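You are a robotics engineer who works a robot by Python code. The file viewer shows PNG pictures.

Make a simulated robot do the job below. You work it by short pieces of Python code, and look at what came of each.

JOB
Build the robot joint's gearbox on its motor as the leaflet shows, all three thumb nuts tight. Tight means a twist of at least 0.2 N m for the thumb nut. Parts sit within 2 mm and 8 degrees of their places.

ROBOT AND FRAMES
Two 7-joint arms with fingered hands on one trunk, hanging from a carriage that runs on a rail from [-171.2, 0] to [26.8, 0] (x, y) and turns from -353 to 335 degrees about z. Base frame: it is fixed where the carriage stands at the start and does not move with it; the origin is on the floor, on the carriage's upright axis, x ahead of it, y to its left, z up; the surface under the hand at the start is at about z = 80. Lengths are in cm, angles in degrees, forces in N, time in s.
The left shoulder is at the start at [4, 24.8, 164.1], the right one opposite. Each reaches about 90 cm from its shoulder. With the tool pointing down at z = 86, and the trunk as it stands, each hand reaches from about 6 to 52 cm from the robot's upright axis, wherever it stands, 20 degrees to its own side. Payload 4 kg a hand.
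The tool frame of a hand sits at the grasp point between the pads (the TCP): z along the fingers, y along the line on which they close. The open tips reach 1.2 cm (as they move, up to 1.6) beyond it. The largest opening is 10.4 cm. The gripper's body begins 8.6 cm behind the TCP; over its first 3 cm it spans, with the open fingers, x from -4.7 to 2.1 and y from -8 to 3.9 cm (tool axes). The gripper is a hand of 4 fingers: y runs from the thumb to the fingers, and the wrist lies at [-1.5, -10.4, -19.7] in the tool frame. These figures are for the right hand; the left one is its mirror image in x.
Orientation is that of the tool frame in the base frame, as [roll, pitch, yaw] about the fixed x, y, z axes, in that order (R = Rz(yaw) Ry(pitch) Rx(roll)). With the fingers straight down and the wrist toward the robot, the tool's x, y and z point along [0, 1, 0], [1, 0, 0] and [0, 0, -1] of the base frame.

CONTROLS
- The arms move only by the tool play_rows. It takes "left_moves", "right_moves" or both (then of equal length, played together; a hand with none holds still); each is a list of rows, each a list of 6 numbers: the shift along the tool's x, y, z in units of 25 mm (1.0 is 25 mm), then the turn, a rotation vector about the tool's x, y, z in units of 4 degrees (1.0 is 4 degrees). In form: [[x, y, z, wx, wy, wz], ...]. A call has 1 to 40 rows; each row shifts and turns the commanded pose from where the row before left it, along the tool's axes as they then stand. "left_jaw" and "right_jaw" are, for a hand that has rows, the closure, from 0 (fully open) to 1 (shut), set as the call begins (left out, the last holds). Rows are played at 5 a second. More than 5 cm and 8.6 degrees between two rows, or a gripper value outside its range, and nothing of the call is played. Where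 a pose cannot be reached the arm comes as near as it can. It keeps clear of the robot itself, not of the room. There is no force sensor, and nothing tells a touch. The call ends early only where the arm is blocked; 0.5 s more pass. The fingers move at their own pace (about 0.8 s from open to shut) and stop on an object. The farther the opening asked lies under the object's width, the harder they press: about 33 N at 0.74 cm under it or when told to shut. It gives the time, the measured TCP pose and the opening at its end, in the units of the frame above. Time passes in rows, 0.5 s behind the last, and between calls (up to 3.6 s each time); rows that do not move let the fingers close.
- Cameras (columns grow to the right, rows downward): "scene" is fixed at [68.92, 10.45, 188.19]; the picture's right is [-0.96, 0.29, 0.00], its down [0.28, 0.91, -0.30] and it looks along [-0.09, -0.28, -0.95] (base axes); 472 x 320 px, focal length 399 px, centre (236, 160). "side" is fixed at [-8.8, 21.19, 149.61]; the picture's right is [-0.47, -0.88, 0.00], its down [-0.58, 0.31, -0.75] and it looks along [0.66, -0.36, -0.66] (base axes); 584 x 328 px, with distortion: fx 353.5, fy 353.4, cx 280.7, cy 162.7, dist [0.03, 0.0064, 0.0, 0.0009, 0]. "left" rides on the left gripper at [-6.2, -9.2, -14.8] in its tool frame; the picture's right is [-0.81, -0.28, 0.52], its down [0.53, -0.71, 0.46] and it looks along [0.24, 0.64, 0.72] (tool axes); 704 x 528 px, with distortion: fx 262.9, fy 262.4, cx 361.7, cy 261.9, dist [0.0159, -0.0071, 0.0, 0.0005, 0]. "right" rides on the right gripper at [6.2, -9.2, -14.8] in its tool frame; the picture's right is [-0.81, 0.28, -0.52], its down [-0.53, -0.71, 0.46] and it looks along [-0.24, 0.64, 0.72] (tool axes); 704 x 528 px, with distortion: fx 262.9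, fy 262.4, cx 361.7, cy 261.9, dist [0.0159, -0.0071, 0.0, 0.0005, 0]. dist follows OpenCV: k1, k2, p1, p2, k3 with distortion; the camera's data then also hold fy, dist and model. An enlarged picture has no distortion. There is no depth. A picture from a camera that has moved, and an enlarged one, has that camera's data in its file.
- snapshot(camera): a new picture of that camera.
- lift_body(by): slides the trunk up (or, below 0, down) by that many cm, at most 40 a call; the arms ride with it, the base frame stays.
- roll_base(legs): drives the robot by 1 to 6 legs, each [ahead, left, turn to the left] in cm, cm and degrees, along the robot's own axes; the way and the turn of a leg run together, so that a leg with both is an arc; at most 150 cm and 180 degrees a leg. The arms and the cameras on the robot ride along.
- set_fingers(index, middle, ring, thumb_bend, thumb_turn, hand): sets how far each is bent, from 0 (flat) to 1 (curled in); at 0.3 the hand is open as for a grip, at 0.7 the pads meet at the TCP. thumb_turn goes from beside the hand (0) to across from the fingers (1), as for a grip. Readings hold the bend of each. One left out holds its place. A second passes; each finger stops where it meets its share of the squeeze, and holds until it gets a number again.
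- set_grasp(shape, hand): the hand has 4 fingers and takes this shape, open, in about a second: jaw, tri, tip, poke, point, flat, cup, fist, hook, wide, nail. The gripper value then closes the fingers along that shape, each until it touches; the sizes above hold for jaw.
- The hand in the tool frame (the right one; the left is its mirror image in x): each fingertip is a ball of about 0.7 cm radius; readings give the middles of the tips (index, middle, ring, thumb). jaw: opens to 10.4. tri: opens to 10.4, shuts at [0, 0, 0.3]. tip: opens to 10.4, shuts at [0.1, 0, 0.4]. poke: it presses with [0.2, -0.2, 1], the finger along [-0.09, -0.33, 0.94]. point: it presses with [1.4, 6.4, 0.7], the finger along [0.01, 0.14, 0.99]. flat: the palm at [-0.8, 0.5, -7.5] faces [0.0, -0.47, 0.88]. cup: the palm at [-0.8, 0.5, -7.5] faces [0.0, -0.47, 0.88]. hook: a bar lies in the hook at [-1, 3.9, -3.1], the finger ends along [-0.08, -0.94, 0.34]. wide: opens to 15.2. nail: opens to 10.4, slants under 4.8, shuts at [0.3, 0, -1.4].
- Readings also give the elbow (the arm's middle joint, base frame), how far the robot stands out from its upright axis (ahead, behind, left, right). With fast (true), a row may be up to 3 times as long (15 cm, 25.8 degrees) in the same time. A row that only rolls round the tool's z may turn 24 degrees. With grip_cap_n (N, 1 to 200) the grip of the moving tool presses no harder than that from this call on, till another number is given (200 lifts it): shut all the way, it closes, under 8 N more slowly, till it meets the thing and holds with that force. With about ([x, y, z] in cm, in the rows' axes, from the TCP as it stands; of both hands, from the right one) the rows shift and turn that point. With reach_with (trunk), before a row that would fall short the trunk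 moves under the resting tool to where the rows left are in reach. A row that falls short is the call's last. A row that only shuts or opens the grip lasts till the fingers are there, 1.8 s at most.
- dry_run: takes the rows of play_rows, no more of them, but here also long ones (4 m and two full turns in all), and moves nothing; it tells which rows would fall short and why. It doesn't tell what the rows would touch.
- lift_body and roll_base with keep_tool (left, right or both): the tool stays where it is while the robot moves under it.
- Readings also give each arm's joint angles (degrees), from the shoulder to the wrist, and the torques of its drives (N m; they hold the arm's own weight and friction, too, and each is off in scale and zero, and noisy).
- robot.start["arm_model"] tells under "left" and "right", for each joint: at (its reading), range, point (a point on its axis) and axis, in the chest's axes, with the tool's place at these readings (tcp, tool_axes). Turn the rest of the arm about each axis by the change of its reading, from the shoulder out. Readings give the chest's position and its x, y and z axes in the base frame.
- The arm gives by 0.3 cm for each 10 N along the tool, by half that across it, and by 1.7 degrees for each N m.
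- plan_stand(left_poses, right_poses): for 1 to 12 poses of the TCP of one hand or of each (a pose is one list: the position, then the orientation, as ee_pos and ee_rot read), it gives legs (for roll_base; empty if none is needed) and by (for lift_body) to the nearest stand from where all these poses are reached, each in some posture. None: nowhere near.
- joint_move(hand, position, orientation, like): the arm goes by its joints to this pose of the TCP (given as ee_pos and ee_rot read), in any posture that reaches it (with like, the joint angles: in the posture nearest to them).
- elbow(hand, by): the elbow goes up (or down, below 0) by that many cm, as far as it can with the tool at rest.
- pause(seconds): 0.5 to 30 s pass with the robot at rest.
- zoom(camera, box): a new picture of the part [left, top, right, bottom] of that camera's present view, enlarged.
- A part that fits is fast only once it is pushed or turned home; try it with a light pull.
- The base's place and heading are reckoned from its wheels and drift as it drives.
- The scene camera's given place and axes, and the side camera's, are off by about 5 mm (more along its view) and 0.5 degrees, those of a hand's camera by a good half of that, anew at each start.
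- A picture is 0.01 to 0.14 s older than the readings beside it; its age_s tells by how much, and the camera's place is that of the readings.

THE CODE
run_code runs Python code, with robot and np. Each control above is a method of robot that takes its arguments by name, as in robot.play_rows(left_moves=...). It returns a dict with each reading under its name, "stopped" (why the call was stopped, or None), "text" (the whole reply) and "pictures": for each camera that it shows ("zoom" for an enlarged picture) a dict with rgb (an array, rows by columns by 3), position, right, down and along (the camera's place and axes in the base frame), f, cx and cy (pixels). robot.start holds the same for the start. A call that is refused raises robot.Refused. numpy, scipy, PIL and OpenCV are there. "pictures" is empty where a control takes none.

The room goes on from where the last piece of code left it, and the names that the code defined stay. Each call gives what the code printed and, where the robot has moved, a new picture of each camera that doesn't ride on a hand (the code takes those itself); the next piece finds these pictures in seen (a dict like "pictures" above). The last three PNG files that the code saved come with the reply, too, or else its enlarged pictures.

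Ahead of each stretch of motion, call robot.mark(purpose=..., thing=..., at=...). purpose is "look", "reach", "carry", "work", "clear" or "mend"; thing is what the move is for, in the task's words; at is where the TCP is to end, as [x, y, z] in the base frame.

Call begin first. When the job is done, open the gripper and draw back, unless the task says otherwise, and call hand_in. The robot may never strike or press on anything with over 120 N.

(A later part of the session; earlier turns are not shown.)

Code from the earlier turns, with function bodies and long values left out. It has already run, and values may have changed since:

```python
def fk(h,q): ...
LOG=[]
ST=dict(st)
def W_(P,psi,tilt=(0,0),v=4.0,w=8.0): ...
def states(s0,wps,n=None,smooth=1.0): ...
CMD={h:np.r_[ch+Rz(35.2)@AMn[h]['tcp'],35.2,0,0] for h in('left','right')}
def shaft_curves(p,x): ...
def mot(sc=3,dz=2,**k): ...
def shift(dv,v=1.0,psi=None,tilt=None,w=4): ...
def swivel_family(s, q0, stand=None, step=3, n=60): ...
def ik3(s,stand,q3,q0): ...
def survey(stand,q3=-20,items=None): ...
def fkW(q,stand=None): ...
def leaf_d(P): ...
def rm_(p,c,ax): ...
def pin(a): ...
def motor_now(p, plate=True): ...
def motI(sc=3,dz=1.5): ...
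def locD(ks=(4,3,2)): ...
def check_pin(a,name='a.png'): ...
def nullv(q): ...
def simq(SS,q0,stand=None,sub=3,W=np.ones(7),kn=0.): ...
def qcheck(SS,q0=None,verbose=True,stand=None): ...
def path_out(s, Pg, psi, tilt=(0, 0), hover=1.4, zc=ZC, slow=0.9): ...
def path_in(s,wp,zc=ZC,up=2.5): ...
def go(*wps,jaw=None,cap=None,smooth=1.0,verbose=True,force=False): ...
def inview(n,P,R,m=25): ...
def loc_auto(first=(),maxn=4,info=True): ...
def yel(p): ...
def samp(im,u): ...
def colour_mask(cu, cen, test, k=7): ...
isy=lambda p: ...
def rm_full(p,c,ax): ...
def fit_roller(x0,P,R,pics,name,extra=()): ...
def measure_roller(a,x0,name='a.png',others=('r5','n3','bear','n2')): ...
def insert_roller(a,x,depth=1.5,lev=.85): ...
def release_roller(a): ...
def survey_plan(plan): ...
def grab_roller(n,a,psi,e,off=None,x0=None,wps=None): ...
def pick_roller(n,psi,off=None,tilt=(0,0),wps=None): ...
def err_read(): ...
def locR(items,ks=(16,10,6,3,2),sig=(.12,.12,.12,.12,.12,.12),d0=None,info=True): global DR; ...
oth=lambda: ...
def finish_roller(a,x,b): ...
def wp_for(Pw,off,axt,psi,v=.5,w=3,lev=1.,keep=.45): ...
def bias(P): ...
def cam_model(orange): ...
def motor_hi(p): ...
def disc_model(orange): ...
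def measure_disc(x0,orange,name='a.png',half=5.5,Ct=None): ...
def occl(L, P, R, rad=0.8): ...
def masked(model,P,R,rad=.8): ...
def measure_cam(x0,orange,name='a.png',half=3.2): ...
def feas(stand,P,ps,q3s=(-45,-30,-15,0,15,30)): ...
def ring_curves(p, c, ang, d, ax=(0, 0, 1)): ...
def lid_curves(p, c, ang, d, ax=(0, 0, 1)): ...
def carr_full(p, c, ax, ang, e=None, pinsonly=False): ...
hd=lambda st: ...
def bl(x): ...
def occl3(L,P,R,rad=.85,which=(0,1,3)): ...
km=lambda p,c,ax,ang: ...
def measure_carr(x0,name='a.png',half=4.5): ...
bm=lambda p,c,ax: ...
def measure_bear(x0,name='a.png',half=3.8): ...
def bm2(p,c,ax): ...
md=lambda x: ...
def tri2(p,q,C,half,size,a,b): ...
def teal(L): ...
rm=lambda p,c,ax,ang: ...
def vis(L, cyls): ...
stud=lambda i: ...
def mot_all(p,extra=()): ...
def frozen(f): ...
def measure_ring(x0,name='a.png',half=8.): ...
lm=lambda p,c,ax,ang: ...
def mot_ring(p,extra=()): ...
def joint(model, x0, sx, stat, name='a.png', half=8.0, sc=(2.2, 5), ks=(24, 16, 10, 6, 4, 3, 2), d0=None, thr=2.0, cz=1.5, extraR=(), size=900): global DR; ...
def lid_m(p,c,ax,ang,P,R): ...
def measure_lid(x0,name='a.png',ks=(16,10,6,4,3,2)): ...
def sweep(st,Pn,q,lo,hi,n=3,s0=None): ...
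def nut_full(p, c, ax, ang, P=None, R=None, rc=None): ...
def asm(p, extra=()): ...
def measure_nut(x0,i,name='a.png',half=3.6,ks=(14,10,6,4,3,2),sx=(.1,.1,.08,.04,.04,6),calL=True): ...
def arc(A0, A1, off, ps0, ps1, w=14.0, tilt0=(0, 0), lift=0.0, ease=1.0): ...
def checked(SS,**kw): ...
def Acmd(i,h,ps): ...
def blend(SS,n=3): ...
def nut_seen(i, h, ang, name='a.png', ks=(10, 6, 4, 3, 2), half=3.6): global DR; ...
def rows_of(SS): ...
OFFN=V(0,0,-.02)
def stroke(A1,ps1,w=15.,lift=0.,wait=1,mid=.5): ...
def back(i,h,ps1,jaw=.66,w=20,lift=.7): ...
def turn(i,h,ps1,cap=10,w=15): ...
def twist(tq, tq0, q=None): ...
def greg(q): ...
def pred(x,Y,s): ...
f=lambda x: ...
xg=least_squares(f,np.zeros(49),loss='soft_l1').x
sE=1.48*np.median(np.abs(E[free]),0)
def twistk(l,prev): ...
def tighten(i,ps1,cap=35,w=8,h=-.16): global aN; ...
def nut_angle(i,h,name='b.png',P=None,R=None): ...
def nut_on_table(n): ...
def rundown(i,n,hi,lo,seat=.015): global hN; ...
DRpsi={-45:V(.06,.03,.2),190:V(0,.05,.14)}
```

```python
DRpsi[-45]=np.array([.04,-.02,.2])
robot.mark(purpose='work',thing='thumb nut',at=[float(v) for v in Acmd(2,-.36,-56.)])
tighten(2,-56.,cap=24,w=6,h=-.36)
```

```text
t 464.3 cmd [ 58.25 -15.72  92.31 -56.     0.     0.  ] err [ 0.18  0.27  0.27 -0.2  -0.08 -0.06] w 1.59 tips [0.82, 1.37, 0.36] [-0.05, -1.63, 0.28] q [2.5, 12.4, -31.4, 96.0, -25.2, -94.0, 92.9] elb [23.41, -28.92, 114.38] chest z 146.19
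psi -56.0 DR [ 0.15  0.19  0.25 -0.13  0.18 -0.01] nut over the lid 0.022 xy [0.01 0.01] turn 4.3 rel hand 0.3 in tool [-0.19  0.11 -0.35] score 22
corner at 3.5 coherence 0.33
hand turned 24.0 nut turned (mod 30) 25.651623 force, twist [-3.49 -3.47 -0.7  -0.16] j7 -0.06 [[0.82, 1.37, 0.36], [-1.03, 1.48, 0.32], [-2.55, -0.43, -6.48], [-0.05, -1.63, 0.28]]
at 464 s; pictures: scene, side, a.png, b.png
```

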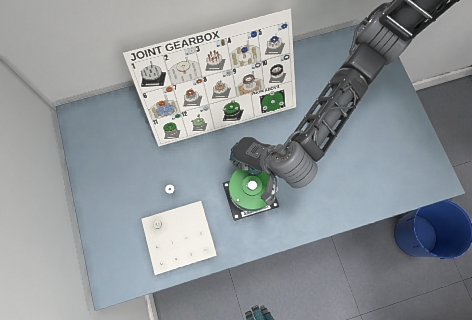

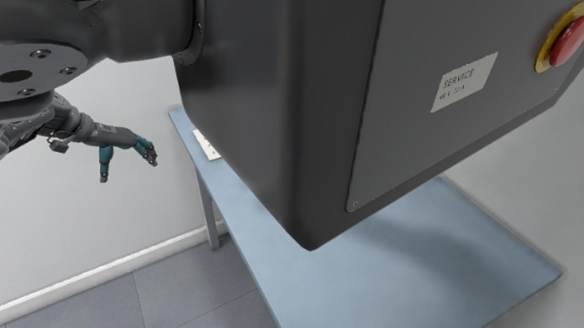

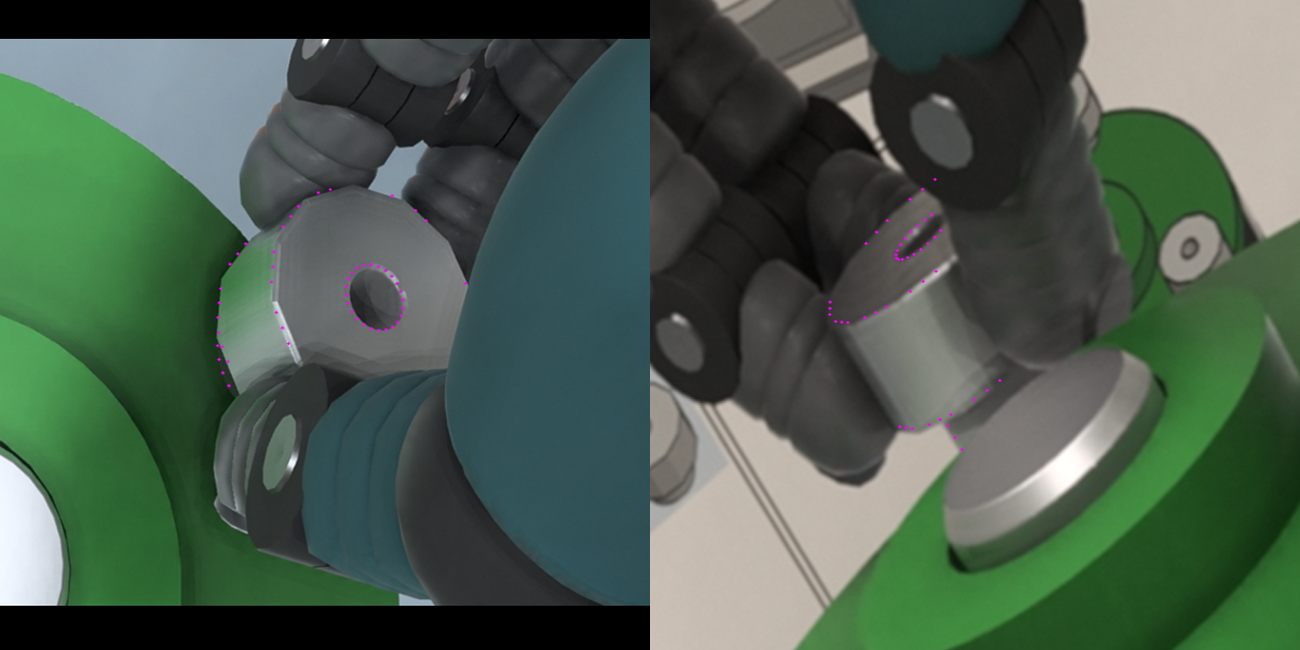

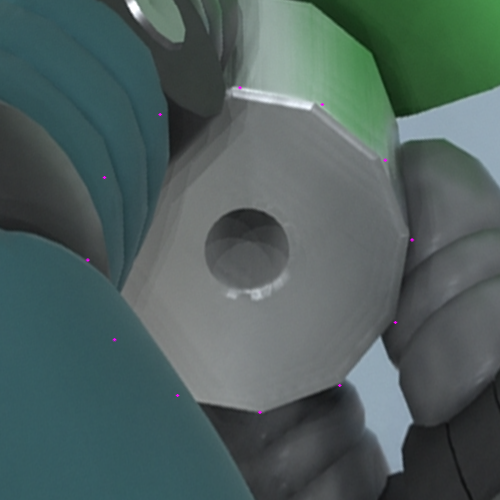

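```python
print(len(LOG),type(LOG[-1]))
for k in range(len(LOG)-52,len(LOG)):
    l=LOG[k]; p=LOG[k-1]
    try:
        print(k,l['clock'],np.round(l['right_ee_pos'],1),'psi',round((l['right_ee_rot'][2]-90+95)%360-95),'w',l['right_gripper_width'],'tw',np.round(twistk(l,p),2),'tq',l['right_joint torques'][4:])
    except Exception as e: print(k,e)
```

```text
217 <class 'dict'>
165 297.2 [54.  -7.7 93.2] psi 15 w 1.62 tw [ 1.05  0.39 -3.1  -0.01] tq [-0.39, 0.42, -0.02]
166 299.1 [54.1 -7.6 93.2] psi -30 w 1.63 tw [-0.63 -0.24 -1.89  0.05] tq [-0.38, -0.02, -0.11]
167 303.4 [53.7 -7.8 93.2] psi 175 w 3.52 tw [ 0.06 -0.33  0.23 -0.06] tq [0.39, -0.5, 0.05]
168 308.1 [53.8 -8.3 93.1] psi -30 w 1.59 tw [-0.95  1.79 -0.49  0.02] tq [-0.32, 0.3, -0.03]
169 312.4 [53.9 -8.  93.2] psi 190 w 3.47 tw [ 0.15 -0.15  0.68 -0.04] tq [0.32, -0.62, 0.03]
170 317.6 [53.8 -7.8 93.1] psi -30 w 1.68 tw [-4.24 -1.94  1.72 -0.06] tq [-0.44, -0.83, -0.14]
171 321.8 [53.8 -8.  93.1] psi 190 w 3.64 tw [ 0.32  0.15  0.5  -0.03] tq [0.3, -0.53, 0.02]
172 326.9 [54.1 -7.8 93.2] psi -29 w 1.8 tw [-1.13  0.42 -0.9   0.02] tq [-0.36, 0.08, -0.07]
173 331.3 [53.8 -7.9 93.1] psi 190 w 3.54 tw [-0.13  0.15 -0.84 -0.05] tq [0.29, -0.46, 0.02]
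174 335.9 [53.9 -8.  93.1] psi -30 w 1.7 tw [ 0.49  1.67 -0.99  0.05] tq [-0.56, 0.42, -0.02]
175 340.1 [54.  -8.  93.1] psi 190 w 3.79 tw [-0.39 -0.04 -0.48 -0.03] tq [0.34, -0.58, 0.02]
176 345.0 [53.9 -7.9 93. ] psi -30 w 1.69 tw [ 0.14  2.15 -2.58  0.03] tq [-0.16, 0.52, -0.04]
177 349.2 [53.9 -7.8 93. ] psi 188 w 3.67 tw [ 0.2   0.28 -0.1   0.  ] tq [0.31, -0.43, -0.03]
178 354.1 [53.9 -7.9 93. ] psi -30 w 1.82 tw [-2.88 -0.76  0.49 -0.02] tq [-0.34, -0.37, -0.12]
179 358.3 [53.9 -7.9 92.9] psi 189 w 3.59 tw [-0.02 -0.19 -0.07 -0.04] tq [0.31, -0.56, 0.03]
180 363.1 [53.9 -8.  93.1] psi -30 w 1.69 tw [-1.56  0.74 -0.76 -0.21] tq [-0.28, -0.1, 0.09]
181 366.2 [53.7 -7.9 92.8] psi 70 w 3.61 tw [-0.09 -0.29  0.63 -0.04] tq [0.02, 0.6, 0.03]
182 369.4 [53.5 -8.  92.8] psi 36 w 1.29 tw [ 0.99  2.1   1.11 -0.12] tq [-0.22, 1.07, 0.13]
183 370.9 [53.6 -7.8 92.8] psi 8 w 1.26 tw [ 1.15 -0.44  2.49 -0.17] tq [-0.85, 0.42, 0.11]
184 372.1 [53.7 -7.8 92.7] psi -4 w 1.11 tw [-1.13  2.33  1.57 -0.17] tq [-0.21, 0.62, 0.16]
185 373.1 [53.7 -7.8 92.7] psi -15 w 1.12 tw [-3.15  1.98  3.45 -0.34] tq [-0.27, 0.22, 0.27]
186 374.2 [54.4 -8.3 92.8] psi -23 w 0.89 tw [-14.23   8.2    7.06  -0.02] tq [1.75, 0.37, -0.08]
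187 376.4 [53.8 -8.  94.6] psi -22 w 0.0 tw [-0.73 -0.51  0.69 -0.04] tq [-0.76, 0.05, -0.01]
188 378.7 [53.9 -7.9 92.7] psi 30 w 3.34 tw [ 0.19  0.37 -0.65  0.03] tq [-0.21, 0.61, -0.06]
189 379.1 [53.8 -7.9 92.6] psi 30 w 3.34 tw [ 0.62  0.73 -1.33 -0.06] tq [-0.36, 0.58, 0.05]
190 380.2 [53.8 -7.8 92.6] psi 30 w 1.87 tw [-0.39 -0.56 -0.52  0.04] tq [-0.23, 0.33, -0.1]
191 381.5 [53.6 -7.7 92.5] psi 12 w 1.57 tw [ 2.76 -2.82  1.4  -0.19] tq [-1.21, 0.09, 0.04]
192 383.2 [53.7 -8.  92.6] psi 1 w 1.48 tw [ 1.72  1.99  1.16 -0.26] tq [-0.61, 0.85, 0.27]
193 385.6 [53.8 -7.7 94.7] psi 0 w 2.68 tw [ 0.18  0.5  -0.43  0.03] tq [-0.58, 0.49, -0.02]
194 387.8 [ 41.  -10.9  83.8] psi 15 w 3.72 tw [-0.18  0.23 -0.25  0.  ] tq [-0.36, 0.29, -0.04]
195 388.9 [ 41.1 -10.6  82.1] psi 15 w 3.72 tw [ 0.54  0.23 -0.23  0.  ] tq [-0.5, 0.32, -0.02]
196 390.2 [ 41.  -10.6  82.1] psi 15 w 1.8 tw [ 0.18  0.15 -0.48  0.04] tq [-0.49, 0.31, -0.05]
197 393.0 [ 58.3 -15.7  94.7] psi 15 w 1.66 tw [ 1.54  0.91 -2.01 -0.07] tq [-0.47, 0.59, 0.06]
198 394.0 [ 58.4 -15.6  94.2] psi 15 w 1.65 tw [ 0.88  0.51 -1.57 -0.  ] tq [-0.46, 0.54, 0.0]
199 395.5 [ 58.4 -15.6  93.2] psi 15 w 1.63 tw [-0.76  1.35 -2.23 -0.08] tq [-0.06, 0.48, 0.07]
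200 397.2 [ 58.3 -15.6  93.3] psi -45 w 1.69 tw [-2.67 -0.57 -1.46 -0.08] tq [-0.31, -0.55, -0.07]
201 401.8 [ 58.4 -15.8  93.3] psi 191 w 3.65 tw [ 0.34  0.   -0.57 -0.06] tq [0.16, -0.48, 0.02]
202 406.9 [ 58.2 -15.6  93.2] psi -45 w 1.8 tw [-3.55 -1.9  -1.08 -0.  ] tq [-0.44, -0.88, -0.19]
203 411.7 [ 58.4 -15.7  93.3] psi 190 w 3.51 tw [ 0.    0.02 -0.24 -0.03] tq [0.18, -0.6, 0.02]
204 417.0 [ 58.2 -15.7  93.2] psi -45 w 1.73 tw [-1.63  0.31 -1.49  0.  ] tq [-0.32, -0.22, -0.1]
205 421.6 [ 58.4 -15.7  93.2] psi 190 w 3.52 tw [ 0.06 -0.3  -0.2  -0.04] tq [0.15, -0.63, 0.02]
206 426.8 [ 58.3 -15.8  93.2] psi -45 w 1.76 tw [ 1.61  1.96 -1.42 -0.03] tq [-0.52, 0.6, 0.07]
207 431.3 [ 58.5 -15.7  93.2] psi 190 w 3.82 tw [ 0.18 -0.03  0.45  0.01] tq [0.18, -0.68, -0.02]
208 436.6 [ 58.2 -15.8  93.1] psi -45 w 2.05 tw [ 0.38  2.36 -1.07 -0.02] tq [-0.32, 0.46, 0.02]
209 441.2 [ 58.5 -15.5  93. ] psi 190 w 3.43 tw [ 0.19  0.13  0.38 -0.07] tq [0.25, -0.59, 0.02]
210 446.6 [ 58.2 -15.5  93.1] psi -45 w 1.9 tw [-1.34  0.38 -1.23 -0.03] tq [-0.38, -0.07, -0.04]
211 451.3 [ 58.3 -15.5  92.9] psi 190 w 3.64 tw [ 0.1   0.07  0.1  -0.05] tq [0.23, -0.6, 0.0]
212 456.3 [ 58.2 -15.7  92.8] psi -45 w 1.86 tw [ 2.51  0.62 -3.3   0.  ] tq [-0.58, 0.53, 0.03]
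213 459.2 [ 58.4 -15.6  92.5] psi 35 w 3.51 tw [-0.1   0.21 -0.19 -0.05] tq [-0.05, 0.71, 0.0]
214 461.6 [ 58.2 -15.5  92.5] psi -10 w 1.6 tw [-0.56 -3.26 -0.88 -0.14] tq [-0.84, -0.45, -0.04]
215 462.9 [ 58.3 -15.5  92.4] psi -32 w 1.62 tw [-2.19 -4.38 -0.13 -0.15] tq [-0.98, -1.03, -0.09]
216 464.3 [ 58.4 -15.4  92.6] psi -56 w 1.59 tw [-3.49 -3.47 -0.7  -0.16] tq [-0.78, -1.21, -0.06]
at 464 s; pictures: none, as the robot has not moved
```

```python
DRpsi[35]=np.array([.06,.08,.25])
robot.mark(purpose='work',thing='thumb nut',at=[float(v) for v in Acmd(2,-.38,35.)])
back(2,-.38,35.,w=16,lift=.2)
nut_seen(2,0.015,None,name=None); aN=nut_angle(2,0.01,name=None)
robot.mark(purpose='work',thing='thumb nut',at=[float(v) for v in Acmd(2,-.38,8.)])
tighten(2,8.,cap=24,w=6,h=-.38)
```

```text
t 467.6 cmd [ 58.23 -15.82  92.24  35.     0.     0.  ] err [ 0.03  0.14  0.02 -0.3   0.08  0.42] w 3.62 tips [0.9, 2.52, 0.39] [-0.07, -2.62, 0.21] q [11.9, 50.4, -50.5, 103.4, 27.4, -38.0, 24.1] elb [28.03, -46.6, 124.88] chest z 146.25
psi 35.0 DR [ 0.02  0.2   0.04  0.26 -0.05 -0.27] nut over the lid 0.021 xy [0.02 0.03] turn 5.5 rel hand 0.8 in tool [-0.1  -0.   -0.63] score 40
corner at 6.2 coherence 0.51
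t 470.1 cmd [ 58.24 -15.79  92.25   8.     0.     0.  ] err [-0.18  0.37  0.12  0.1   0.14  0.42] w 1.41 tips [1.13, 1.19, 0.37] [-0.41, -1.61, 0.15] q [1.6, 39.9, -39.7, 106.6, 3.4, -54.7, 50.9] elb [23.96, -43.0, 120.19] chest z 146.25
psi 8.0 DR [-0.04  0.27  0.06  0.33  0.08  0.08] nut over the lid 0.033 xy [0.02 0.05] turn 22.0 rel hand 13.9 in tool [-0.19  0.08 -0.61] score 27
corner at 23.5 coherence 0.49
hand turned 27.0 nut turned (mod 30) 12.762817 force, twist [ 0.25 -4.59  2.69 -0.18] j7 -0.02 [[1.13, 1.19, 0.37], [-0.88, 1.65, 0.26], [-2.51, -0.52, -6.49], [-0.41, -1.61, 0.15]]
at 470 s; pictures: scene, side, a.png, b.png
```

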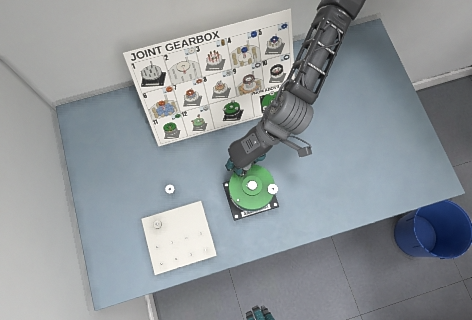

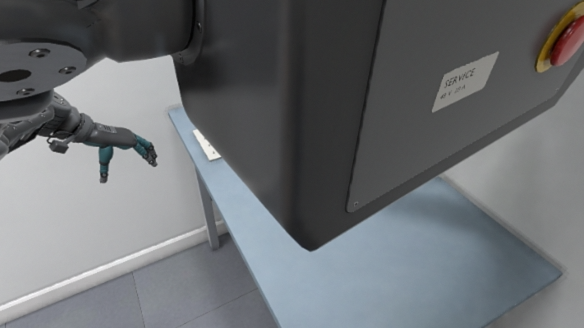

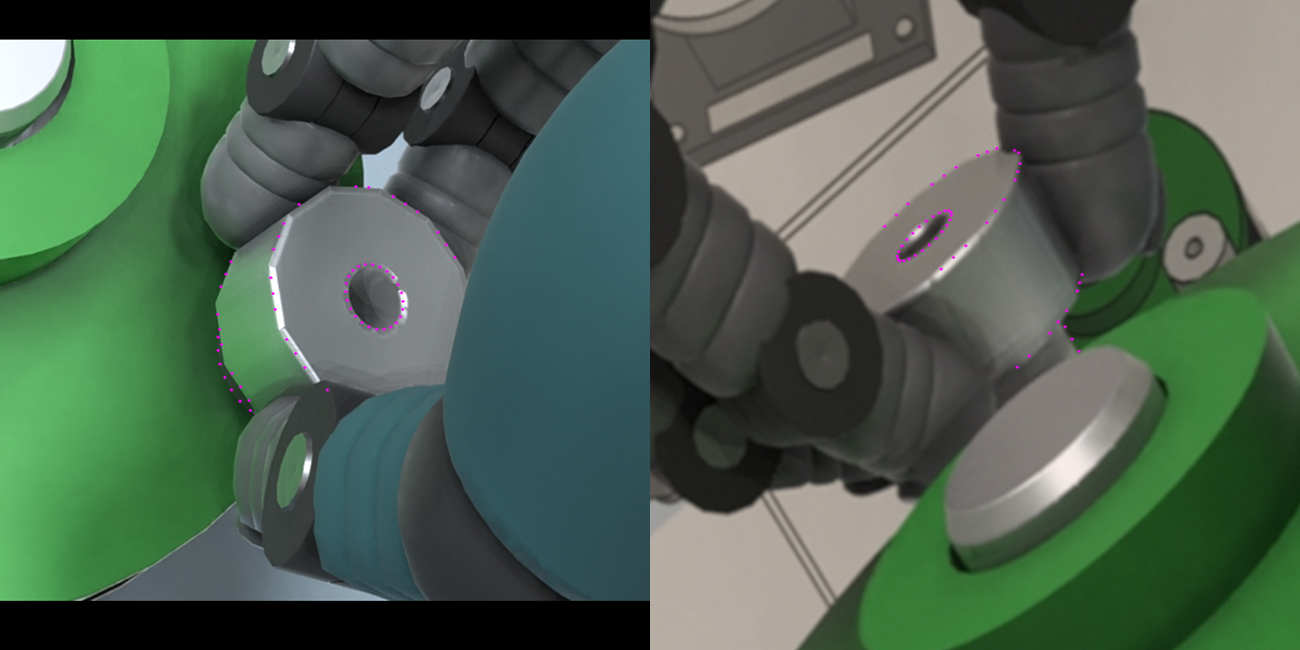

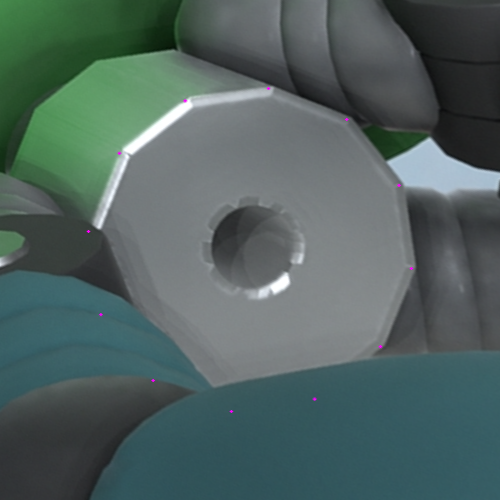

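```python
robot.mark(purpose='work',thing='thumb nut',at=[float(v) for v in Acmd(2,-.38,-4.)])
tighten(2,-4.,cap=24,w=5,h=-.38)
```

```text
t 471.2 cmd [ 58.24 -15.78  92.26  -4.     0.     0.  ] err [0.03 0.48 0.03 0.   0.11 0.19] w 1.49 tips [0.89, 1.21, 0.42] [0.74, -1.26, 0.15] q [0.2, 34.6, -37.9, 106.3, -4.5, -62.9, 60.4] elb [23.07, -40.46, 118.43] chest z 146.23
psi -4.0 DR [ 0.07  0.44  0.1   0.28 -0.08 -0.01] nut over the lid 0.037 xy [0.01 0.02] turn 13.9 rel hand 17.9 in tool [-0.39  0.03 -0.56] score 14
corner at 13.5 coherence 0.44
hand turned 12.0 nut turned (mod 30) 9.9729595 force, twist [-3.01 -5.36  3.68 -0.22] j7 -0.04 [[0.89, 1.21, 0.42], [-0.88, 1.65, 0.26], [-2.51, -0.52, -6.49], [0.74, -1.26, 0.15]]
at 471 s; pictures: scene, side, a.png, b.png
```

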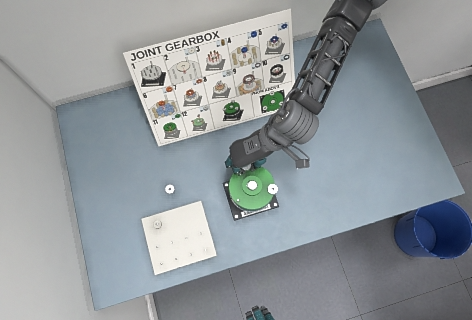

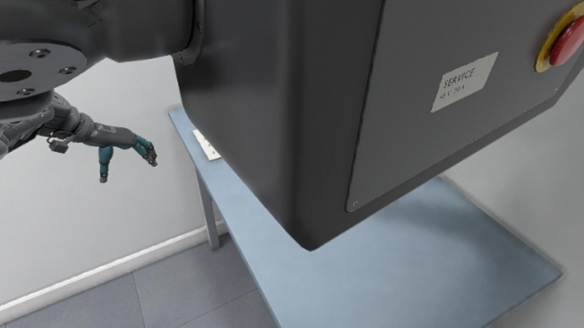

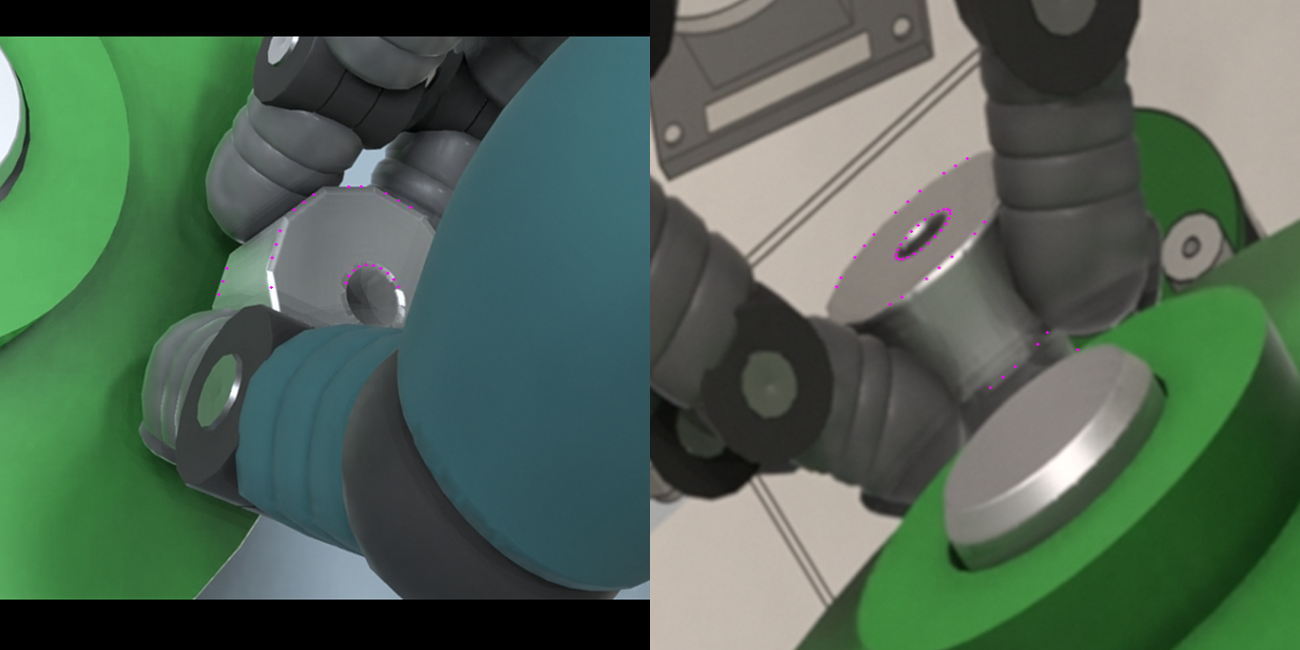

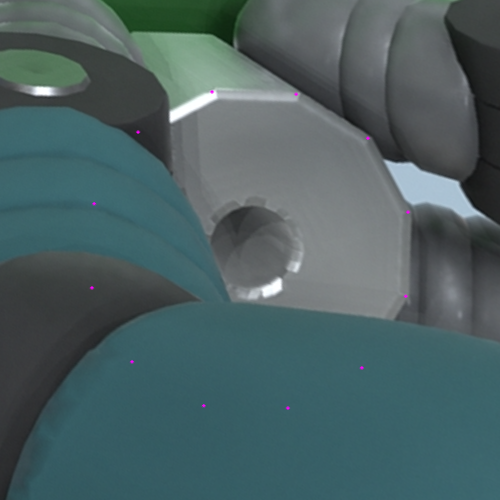

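```python
print(np.round(xg,3)); print('sE',sE)
q=np.array(ST['right_joint angles']); p,Rq,pts,axs=fk('right',q)
print('axes in tool',np.round(axs@Rq,2)); print('points in tool',np.round((pts-p)@Rq,1))
def resid(l,prev):
    q=np.array(l['right_joint angles']); e=(np.array(l['right_joint torques'])-pred(xg,greg(q),np.tanh((q-prev['right_joint angles'])/.5)))/(1+xg[28:35])
    p,Rq,pts,axs=fk('right',q); J=np.c_[np.cross(axs,p-pts)@Rq/100,axs@Rq]
    return e,J
for k in list(range(165,193))+list(range(197,len(LOG))):
    l=LOG[k]; e,J=resid(l,LOG[k-1])
    if l['right_gripper_width']>2.5: continue
    pr=np.array([20,20,20,.15,.15,1.])
    A=np.r_[J/sE[:,None],np.diag(1/pr)]; x=np.linalg.lstsq(A,np.r_[e/sE,np.zeros(6)],rcond=None)[0]; C=np.linalg.inv(A.T@A)
    print(k,'psi',round((l['right_ee_rot'][2]-90+95)%360-95),'F tool',np.round(x[:3],1),'M',np.round(x[3:],2),'sd',np.round(np.sqrt(np.diag(C))[3:],2),'e567',np.round(e[4:],2),'tips x',[t[0] for t in np.array(l['right_fingertips'])[[0,1,3]].tolist()])
```

```text
[ 0.    -0.053 -0.     2.495 -0.    -1.774 -3.25  -2.451  4.229 -1.582 -2.596 -3.16  14.502 -2.078 -1.938 -2.036 13.051 -1.857 -0.698  0.119  8.096  1.727  0.148 -1.489  9.376  2.114  0.726 -1.198
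  0.021 -0.012 -0.033  0.024 -0.053  0.037  0.     0.253 -0.482 -0.111  0.044 -0.061 -0.048 -0.07  -0.01   0.061  0.012 -0.043 -0.011 -0.001 -0.003]
sE [0.38749045 0.42903214 0.23380223 0.25450889 0.06424066 0.09023256 0.04628413]
axes in tool [[-0.98  0.19 -0.  ]
 [-0.19 -0.98  0.01]
 [-0.56  0.11  0.82]
 [-0.52  0.72 -0.46]
 [ 0.77  0.63  0.1 ]
 [-0.49  0.69 -0.52]
 [-0.    0.6   0.8 ]]
points in tool [[ -4.4 -40.4 -53.6]
 [-11.5 -39.1 -53.6]
 [-16.9 -38.  -45.6]
 [-27.6 -33.3 -25.9]
 [-20.  -25.4 -22.1]
 [ -1.5 -10.4 -19.7]
 [ -1.5  -7.1 -15.3]]
165 psi 15 F tool [0.3 1.  3.1] M [-0.04 -0.04  0.03] sd [0.12 0.12 0.09] e567 [ 0.03 -0.08  0.  ] tips x [0.87, -0.9, 0.12]
166 psi -30 F tool [-0.5 -0.1  1.7] M [ 0.13 -0.01 -0.06] sd [0.11 0.13 0.09] e567 [ 0.32 -0.19 -0.08] tips x [0.87, -0.94, 0.04]
168 psi -30 F tool [ 1.9 -1.9  0.9] M [-0.11 -0.17  0.08] sd [0.11 0.13 0.09] e567 [ 0.37  0.12 -0.  ] tips x [0.81, -0.8, -0.03]
170 psi -30 F tool [-3.3 -2.6 -1.6] M [-0.01 -0.11  0.11] sd [0.1  0.13 0.09] e567 [ 0.27 -0.91 -0.11] tips x [0.98, -0.92, -0.03]
172 psi -29 F tool [-0.6 -1.1  0.7] M [ 0.06  0.09 -0.07] sd [0.1  0.13 0.09] e567 [ 0.35 -0.02 -0.04] tips x [0.86, -0.76, 0.0]
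174 psi -30 F tool [ 2.5 -0.7  1.4] M [-0.13 -0.17  0.06] sd [0.1  0.13 0.09] e567 [0.15 0.31 0.01] tips x [0.88, -1.03, 0.04]
176 psi -30 F tool [ 1.6 -0.4  2.2] M [ 0.2   0.05 -0.08] sd [0.1  0.13 0.09] e567 [ 0.57  0.42 -0.01] tips x [0.76, -0.89, -0.01]
178 psi -30 F tool [-2.3 -1.8 -0.7] M [ 0.11  0.03 -0.01] sd [0.1  0.13 0.09] e567 [ 0.37 -0.47 -0.09] tips x [0.8, -0.85, 0.1]
180 psi -30 F tool [ 0.2 -1.5  0.7] M [ 0.06 -0.08  0.24] sd [0.1  0.13 0.09] e567 [ 0.43 -0.24  0.12] tips x [0.91, -0.77, -0.1]
182 psi 36 F tool [ 1.2  2.5 -1. ] M [ 0.1  -0.01  0.11] sd [0.13 0.11 0.09] e567 [0.04 0.46 0.16] tips x [1.17, -0.88, -0.29]
183 psi 8 F tool [-0.3  1.4 -2.4] M [ 0.07 -0.07  0.2 ] sd [0.12 0.12 0.09] e567 [-0.38  0.01  0.14] tips x [0.85, -1.44, -0.17]
184 psi -4 F tool [ 2.5 -0.6 -1.6] M [ 0.18 -0.06  0.18] sd [0.11 0.13 0.09] e567 [0.38 0.28 0.19] tips x [1.03, -0.49, -0.26]
185 psi -15 F tool [ 1.5 -3.6 -3.3] M [-0.04 -0.08  0.39] sd [0.11 0.13 0.09] e567 [ 0.38 -0.03  0.3 ] tips x [1.03, -0.49, -0.26]
186 psi -23 F tool [  1.7 -16.   -7.4] M [ 0.1   0.07 -0.03] sd [0.11 0.13 0.09] e567 [ 2.56  0.17 -0.05] tips x [0.92, -0.59, 1.72]
187 psi -22 F tool [-0.8 -0.8 -0.5] M [-0.12  0.01  0.05] sd [0.11 0.13 0.09] e567 [-0.08 -0.15  0.01] tips x [0.96, -0.82, 0.06]
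190 psi 30 F tool [-0.3 -0.   0.6] M [ 0.14  0.02 -0.07] sd [0.13 0.11 0.09] e567 [ 0.09 -0.22 -0.07] tips x [0.94, -0.89, -0.05]
191 psi 12 F tool [-3.3  2.  -1.4] M [-0.01 -0.01  0.2 ] sd [0.12 0.12 0.09] e567 [-0.81 -0.35  0.07] tips x [0.82, -1.0, -0.39]
192 psi 1 F tool [ 1.7  2.  -1.3] M [0.1  0.06 0.21] sd [0.11 0.13 0.09] e567 [-0.08  0.46  0.3 ] tips x [0.84, -1.0, -0.41]
197 psi 15 F tool [0.7 1.5 2. ] M [-0.07 -0.06  0.12] sd [0.13 0.12 0.09] e567 [-0.07  0.1   0.08] tips x [0.93, -0.84, -0.03]
198 psi 15 F tool [0.5 0.5 1.5] M [-0.13 -0.08  0.07] sd [0.13 0.12 0.09] e567 [-0.09  0.05  0.03] tips x [0.93, -0.84, -0.03]
199 psi 15 F tool [ 1.6 -0.6  2.2] M [-0.06 -0.04  0.11] sd [0.13 0.12 0.09] e567 [ 0.33 -0.01  0.1 ] tips x [0.93, -0.9, -0.03]
200 psi -45 F tool [-2.  -1.6  1.6] M [-0.06 -0.06  0.12] sd [0.1  0.13 0.09] e567 [ 0.42 -0.6  -0.04] tips x [0.93, -0.79, -0.03]
202 psi -45 F tool [-3.1 -1.4  1.4] M [-0.09 -0.15  0.09] sd [0.1  0.13 0.09] e567 [ 0.28 -0.92 -0.16] tips x [0.86, -0.9, 0.06]
204 psi -45 F tool [-0.2 -1.4  1.7] M [-0.05 -0.15  0.08] sd [0.1  0.13 0.09] e567 [ 0.4  -0.29 -0.07] tips x [0.91, -0.89, 0.07]
206 psi -45 F tool [ 2.8 -0.4  1.6] M [-0.06 -0.05  0.07] sd [0.1  0.13 0.09] e567 [0.19 0.49 0.1 ] tips x [0.92, -0.8, 0.12]
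208 psi -45 F tool [ 2.4 -1.4  1.2] M [-0.03 -0.1   0.07] sd [0.1  0.13 0.09] e567 [0.4  0.36 0.05] tips x [0.98, -0.88, 0.03]
210 psi -45 F tool [-1.1 -1.4  1.2] M [-0.05  0.09 -0.01] sd [0.1  0.13 0.09] e567 [ 0.34 -0.16 -0.01] tips x [0.88, -0.93, 0.09]
212 psi -45 F tool [2.5 1.4 3.3] M [ 0.   -0.05  0.02] sd [0.1  0.13 0.09] e567 [0.12 0.41 0.06] tips x [0.9, -0.9, 0.03]
214 psi -10 F tool [-3.2 -0.1  1. ] M [-0.06 -0.03  0.17] sd [0.11 0.13 0.09] e567 [-0.32 -0.77 -0.01] tips x [0.9, -1.03, -0.04]
215 psi -32 F tool [-4.2  0.6  0.3] M [ 0.01 -0.14  0.22] sd [0.11 0.13 0.09] e567 [-0.34 -1.18 -0.06] tips x [0.9, -1.03, -0.04]
216 psi -56 F tool [-4.7  0.8  0.8] M [-0.06 -0.01  0.18] sd [0.1  0.13 0.09] e567 [-0.07 -1.19 -0.03] tips x [0.82, -1.03, -0.05]
218 psi 8 F tool [-4.1 -0.7 -2.6] M [-0.11 -0.13  0.27] sd [0.12 0.12 0.09] e567 [-0.78 -0.73  0.01] tips x [1.13, -0.88, -0.41]
219 psi -4 F tool [-5.2 -2.6 -3.5] M [-0.02 -0.09  0.28] sd [0.12 0.12 0.09] e567 [-0.5  -1.23 -0.01] tips x [0.89, -0.88, 0.74]
at 471 s; pictures: none, as the robot has not moved
```

```python
DRpsi[35]=np.array([-.01,.19,.15]); DRpsi[0]=np.array([.0,.18,.15])
robot.mark(purpose='mend',thing='thumb nut',at=[float(v) for v in Acmd(2,-.40,30.)])
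back(2,-.40,30.,w=12,lift=.1)
nut_seen(2,0.015,None); aN=nut_angle(2,0.01)
```

```text
t 473.5 cmd [ 58.3  -15.93  92.32  30.     0.     0.  ] err [ 0.04  0.14  0.11 -0.3   0.09  0.05] w 3.7 tips [0.87, 2.44, 0.43] [-0.06, -2.58, 0.26] q [8.6, 48.7, -46.9, 104.7, 21.7, -40.9, 29.9] elb [26.68, -46.42, 123.75] chest z 146.23
psi 30.0 DR [ 0.04  0.13  0.12  0.21 -0.21 -0.14] nut over the lid 0.018 xy [0.03 0.03] turn 13.7 rel hand 13.9 in tool [ 0.08  0.03 -0.47] score 41
corner at 13.9 coherence 0.52
at 473 s; pictures: scene, side, a.png, b.png
```

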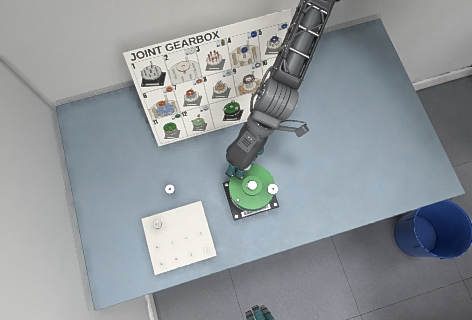

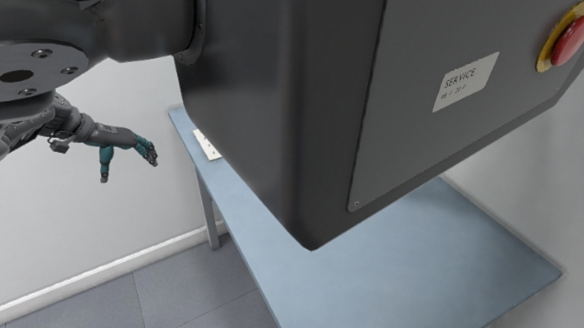

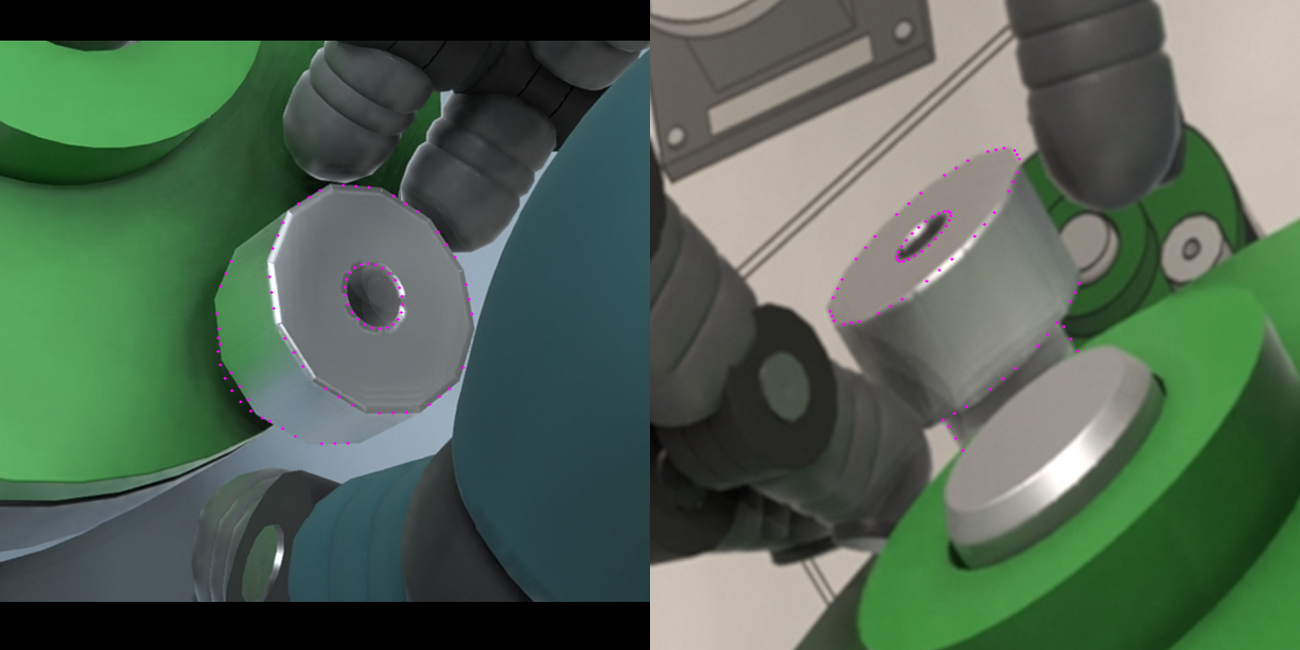

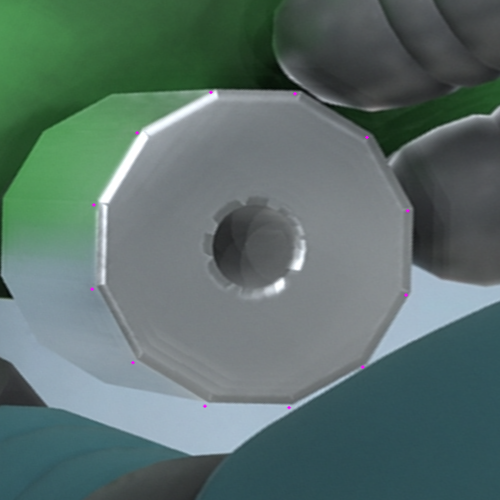

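```python
def tighten(i,ps1,cap=24,w=5,h=-.4):
    global aN
    prev=ST; ps0=CMD['right'][3]; op=ST['right_gripper_width']>=2.5
    if abs(ps1-ps0)>26: SS=stroke(Acmd(i,h,ps1),ps1,w,0,wait=1 if op else 0)
    else:
        SS=states(CMD['right'],[W_(Acmd(i,h,ps1)+[0,0,OFFN[2]],ps1,w=w)],smooth=.3)
        if op: SS=np.r_[SS[:1],SS]
    checked(SS,jaw=1.0,cap=cap)
    h2,_,o=nut_seen(i,0.01,None); a1=nut_angle(i,0.01)
    e,J=resid(ST,prev); pr=np.array([20,20,20,.05,.05,1.]); A=np.r_[J/sE[:,None],np.diag(1/pr)]; x=np.linalg.lstsq(A,np.r_[e/sE,np.zeros(6)],rcond=None)[0]
    print('hand turned',ps0-ps1,'nut turned (mod 30)',round((aN-a1+3)%30-3,1),'force, twist',np.round(twistk(ST,prev),2),'tool wrench',np.round(x,2),'e7',round(e[6],2),ST['right_fingertips']); aN=a1
robot.mark(purpose='work',thing='thumb nut',at=[float(v) for v in Acmd(2,-.40,12.)])
tighten(2,12.,cap=26,w=5,h=-.40)
```

```text
t 475.8 cmd [ 58.3  -15.93  92.32  12.     0.     0.  ] err [-0.08  0.26  0.04  0.1   0.23  0.36] w 1.64 tips [0.99, 1.47, 0.26] [-0.27, -1.52, 0.24] q [2.9, 42.0, -41.1, 106.4, 6.4, -52.0, 48.0] elb [24.67, -43.78, 120.91] chest z 146.26
psi 12.0 DR [-0.03  0.27  0.07  0.35  0.09  0.1 ] nut over the lid 0.035 xy [0.02 0.04] turn 13.0 rel hand 0.9 in tool [-0.05  0.03 -0.54] score 31
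corner at 12.8 coherence 0.41
hand turned 18.0 nut turned (mod 30) 1.1 force, twist [ 1.83 -2.06 -0.8  -0.17] tool wrench [-2.36  1.28  0.78 -0.02 -0.01  0.18] e7 0.08 [[0.99, 1.47, 0.26], [-1.01, 1.5, 0.3], [-2.53, -0.5, -6.5], [-0.27, -1.52, 0.24]]
at 476 s; pictures: scene, side, a.png, b.png
```

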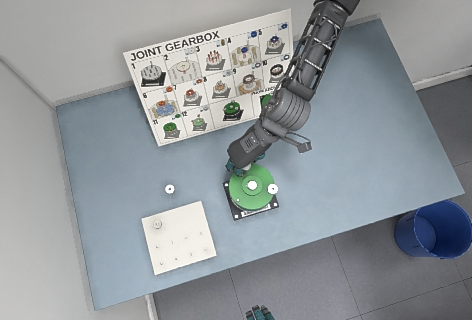

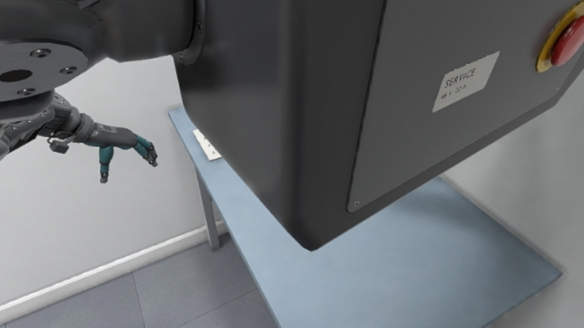

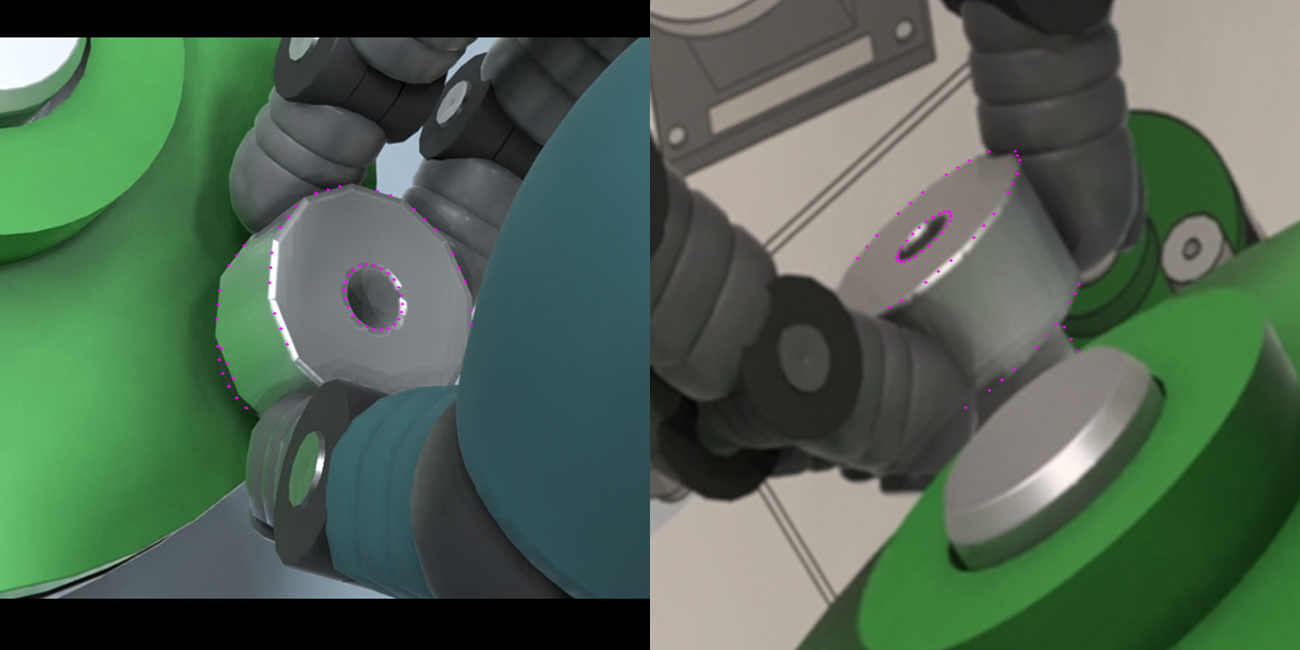

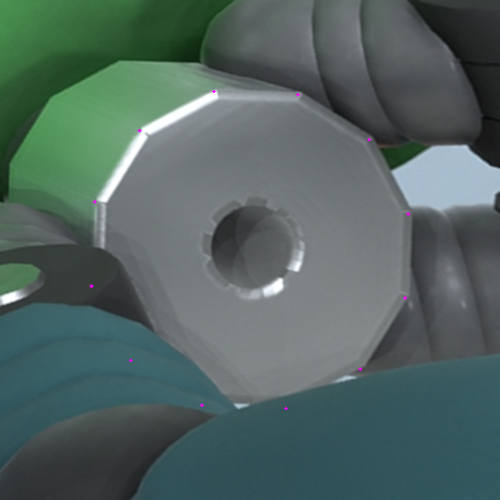

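```python
DRpsi[0]=np.array([.0,.22,.15])
robot.mark(purpose='work',thing='thumb nut',at=[float(v) for v in Acmd(2,-.40,1.)])
tighten(2,1.,cap=26,w=5,h=-.40)
```

```text
t 476.8 cmd [ 58.29 -15.96  92.32   1.     0.     0.  ] err [-0.08  0.33  0.05  0.2   0.39  0.31] w 1.63 tips [0.91, 1.5, 0.25] [-0.27, -1.52, 0.24] q [0.5, 37.3, -38.4, 106.7, -1.0, -59.1, 56.3] elb [23.34, -41.76, 119.6] chest z 146.25
psi 1.0 DR [-0.04  0.34  0.08  0.44  0.    0.33] nut over the lid 0.031 xy [0.01 0.04] turn 1.2 rel hand 29.9 in tool [-0.08  0.05 -0.52] score 29
corner at 1.9 coherence 0.33
hand turned 11.0 nut turned (mod 30) 10.9 force, twist [ 1.62 -3.6   0.28 -0.23] tool wrench [-3.48  1.51 -0.25 -0.02 -0.03  0.25] e7 0.09 [[0.91, 1.5, 0.25], [-1.01, 1.5, 0.3], [-2.48, -0.41, -6.5], [-0.27, -1.52, 0.24]]
at 477 s; pictures: scene, side, a.png, b.png
```

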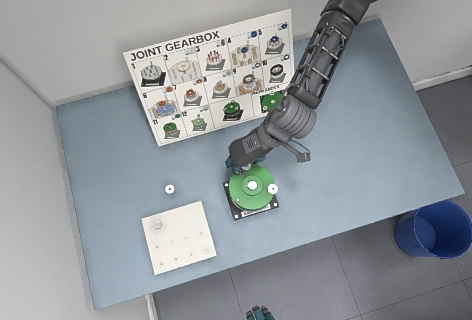

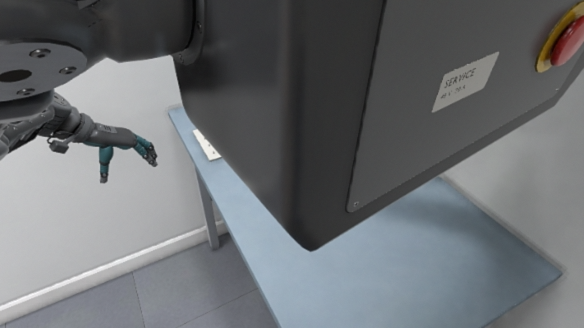

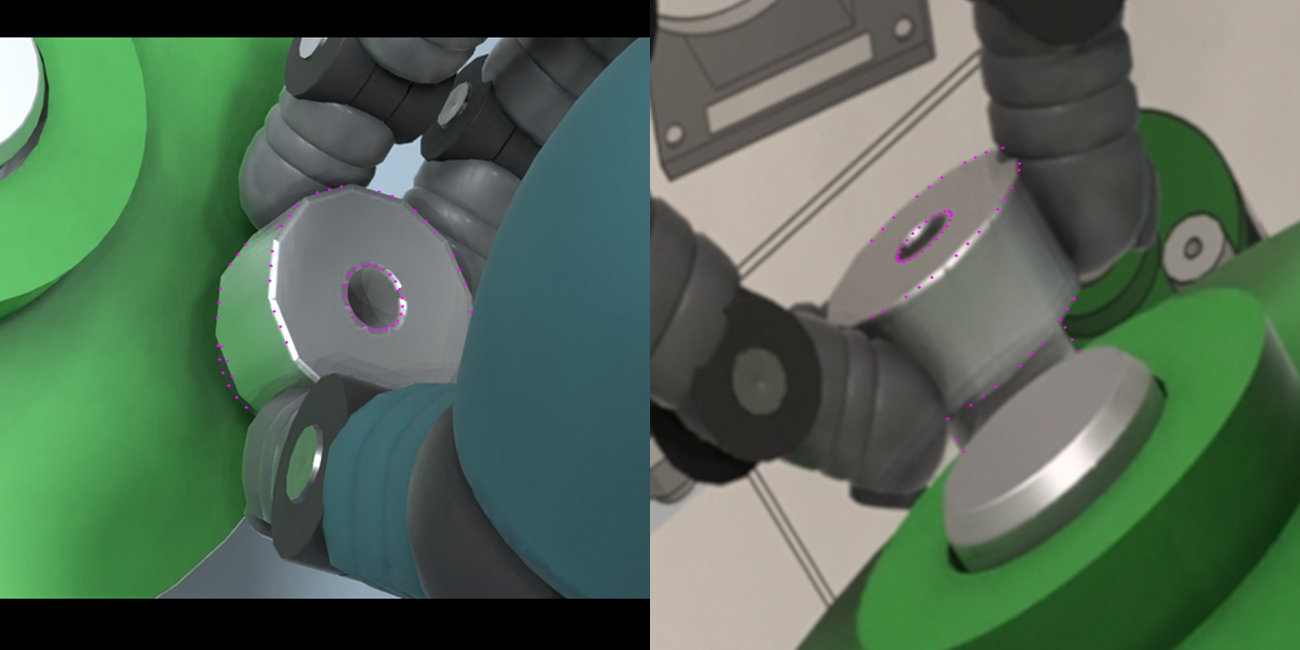

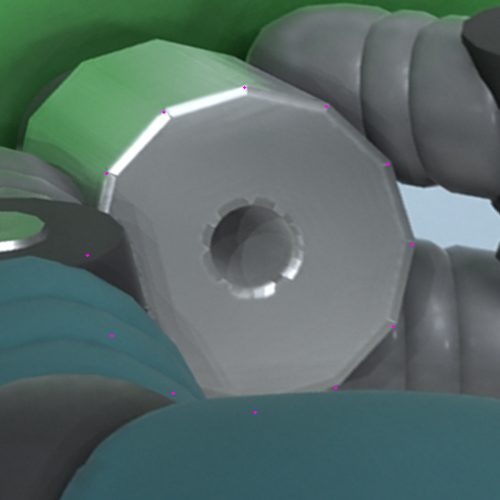

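```python
robot.mark(purpose='work',thing='thumb nut',at=[float(v) for v in Acmd(2,-.40,-10.)])
tighten(2,-10.,cap=26,w=5,h=-.40)
```

```text
t 477.9 cmd [ 58.28 -15.91  92.31 -10.     0.     0.  ] err [-0.04  0.26  0.06  0.4   0.33  0.15] w 1.71 tips [0.77, 1.49, 0.29] [-0.14, -1.46, 0.25] q [-0.8, 32.1, -36.4, 106.1, -7.5, -66.3, 63.8] elb [22.75, -39.65, 117.83] chest z 146.25
psi -10.0 DR [-0.02  0.25  0.12  0.34 -0.11  0.38] nut over the lid 0.033 xy [0.03 0.04] turn 18.7 rel hand 28.3 in tool [-0.04  0.07 -0.49] score 27
corner at 18.3 coherence 0.39
hand turned 11.0 nut turned (mod 30) 13.6 force, twist [ 0.44 -4.22  0.86 -0.22] tool wrench [-3.97  1.13 -0.84 -0.01 -0.03  0.24] e7 0.06 [[0.77, 1.49, 0.29], [-0.99, 1.48, 0.29], [-2.48, -0.41, -6.5], [-0.14, -1.46, 0.25]]
at 478 s; pictures: scene, side, a.png, b.png
```

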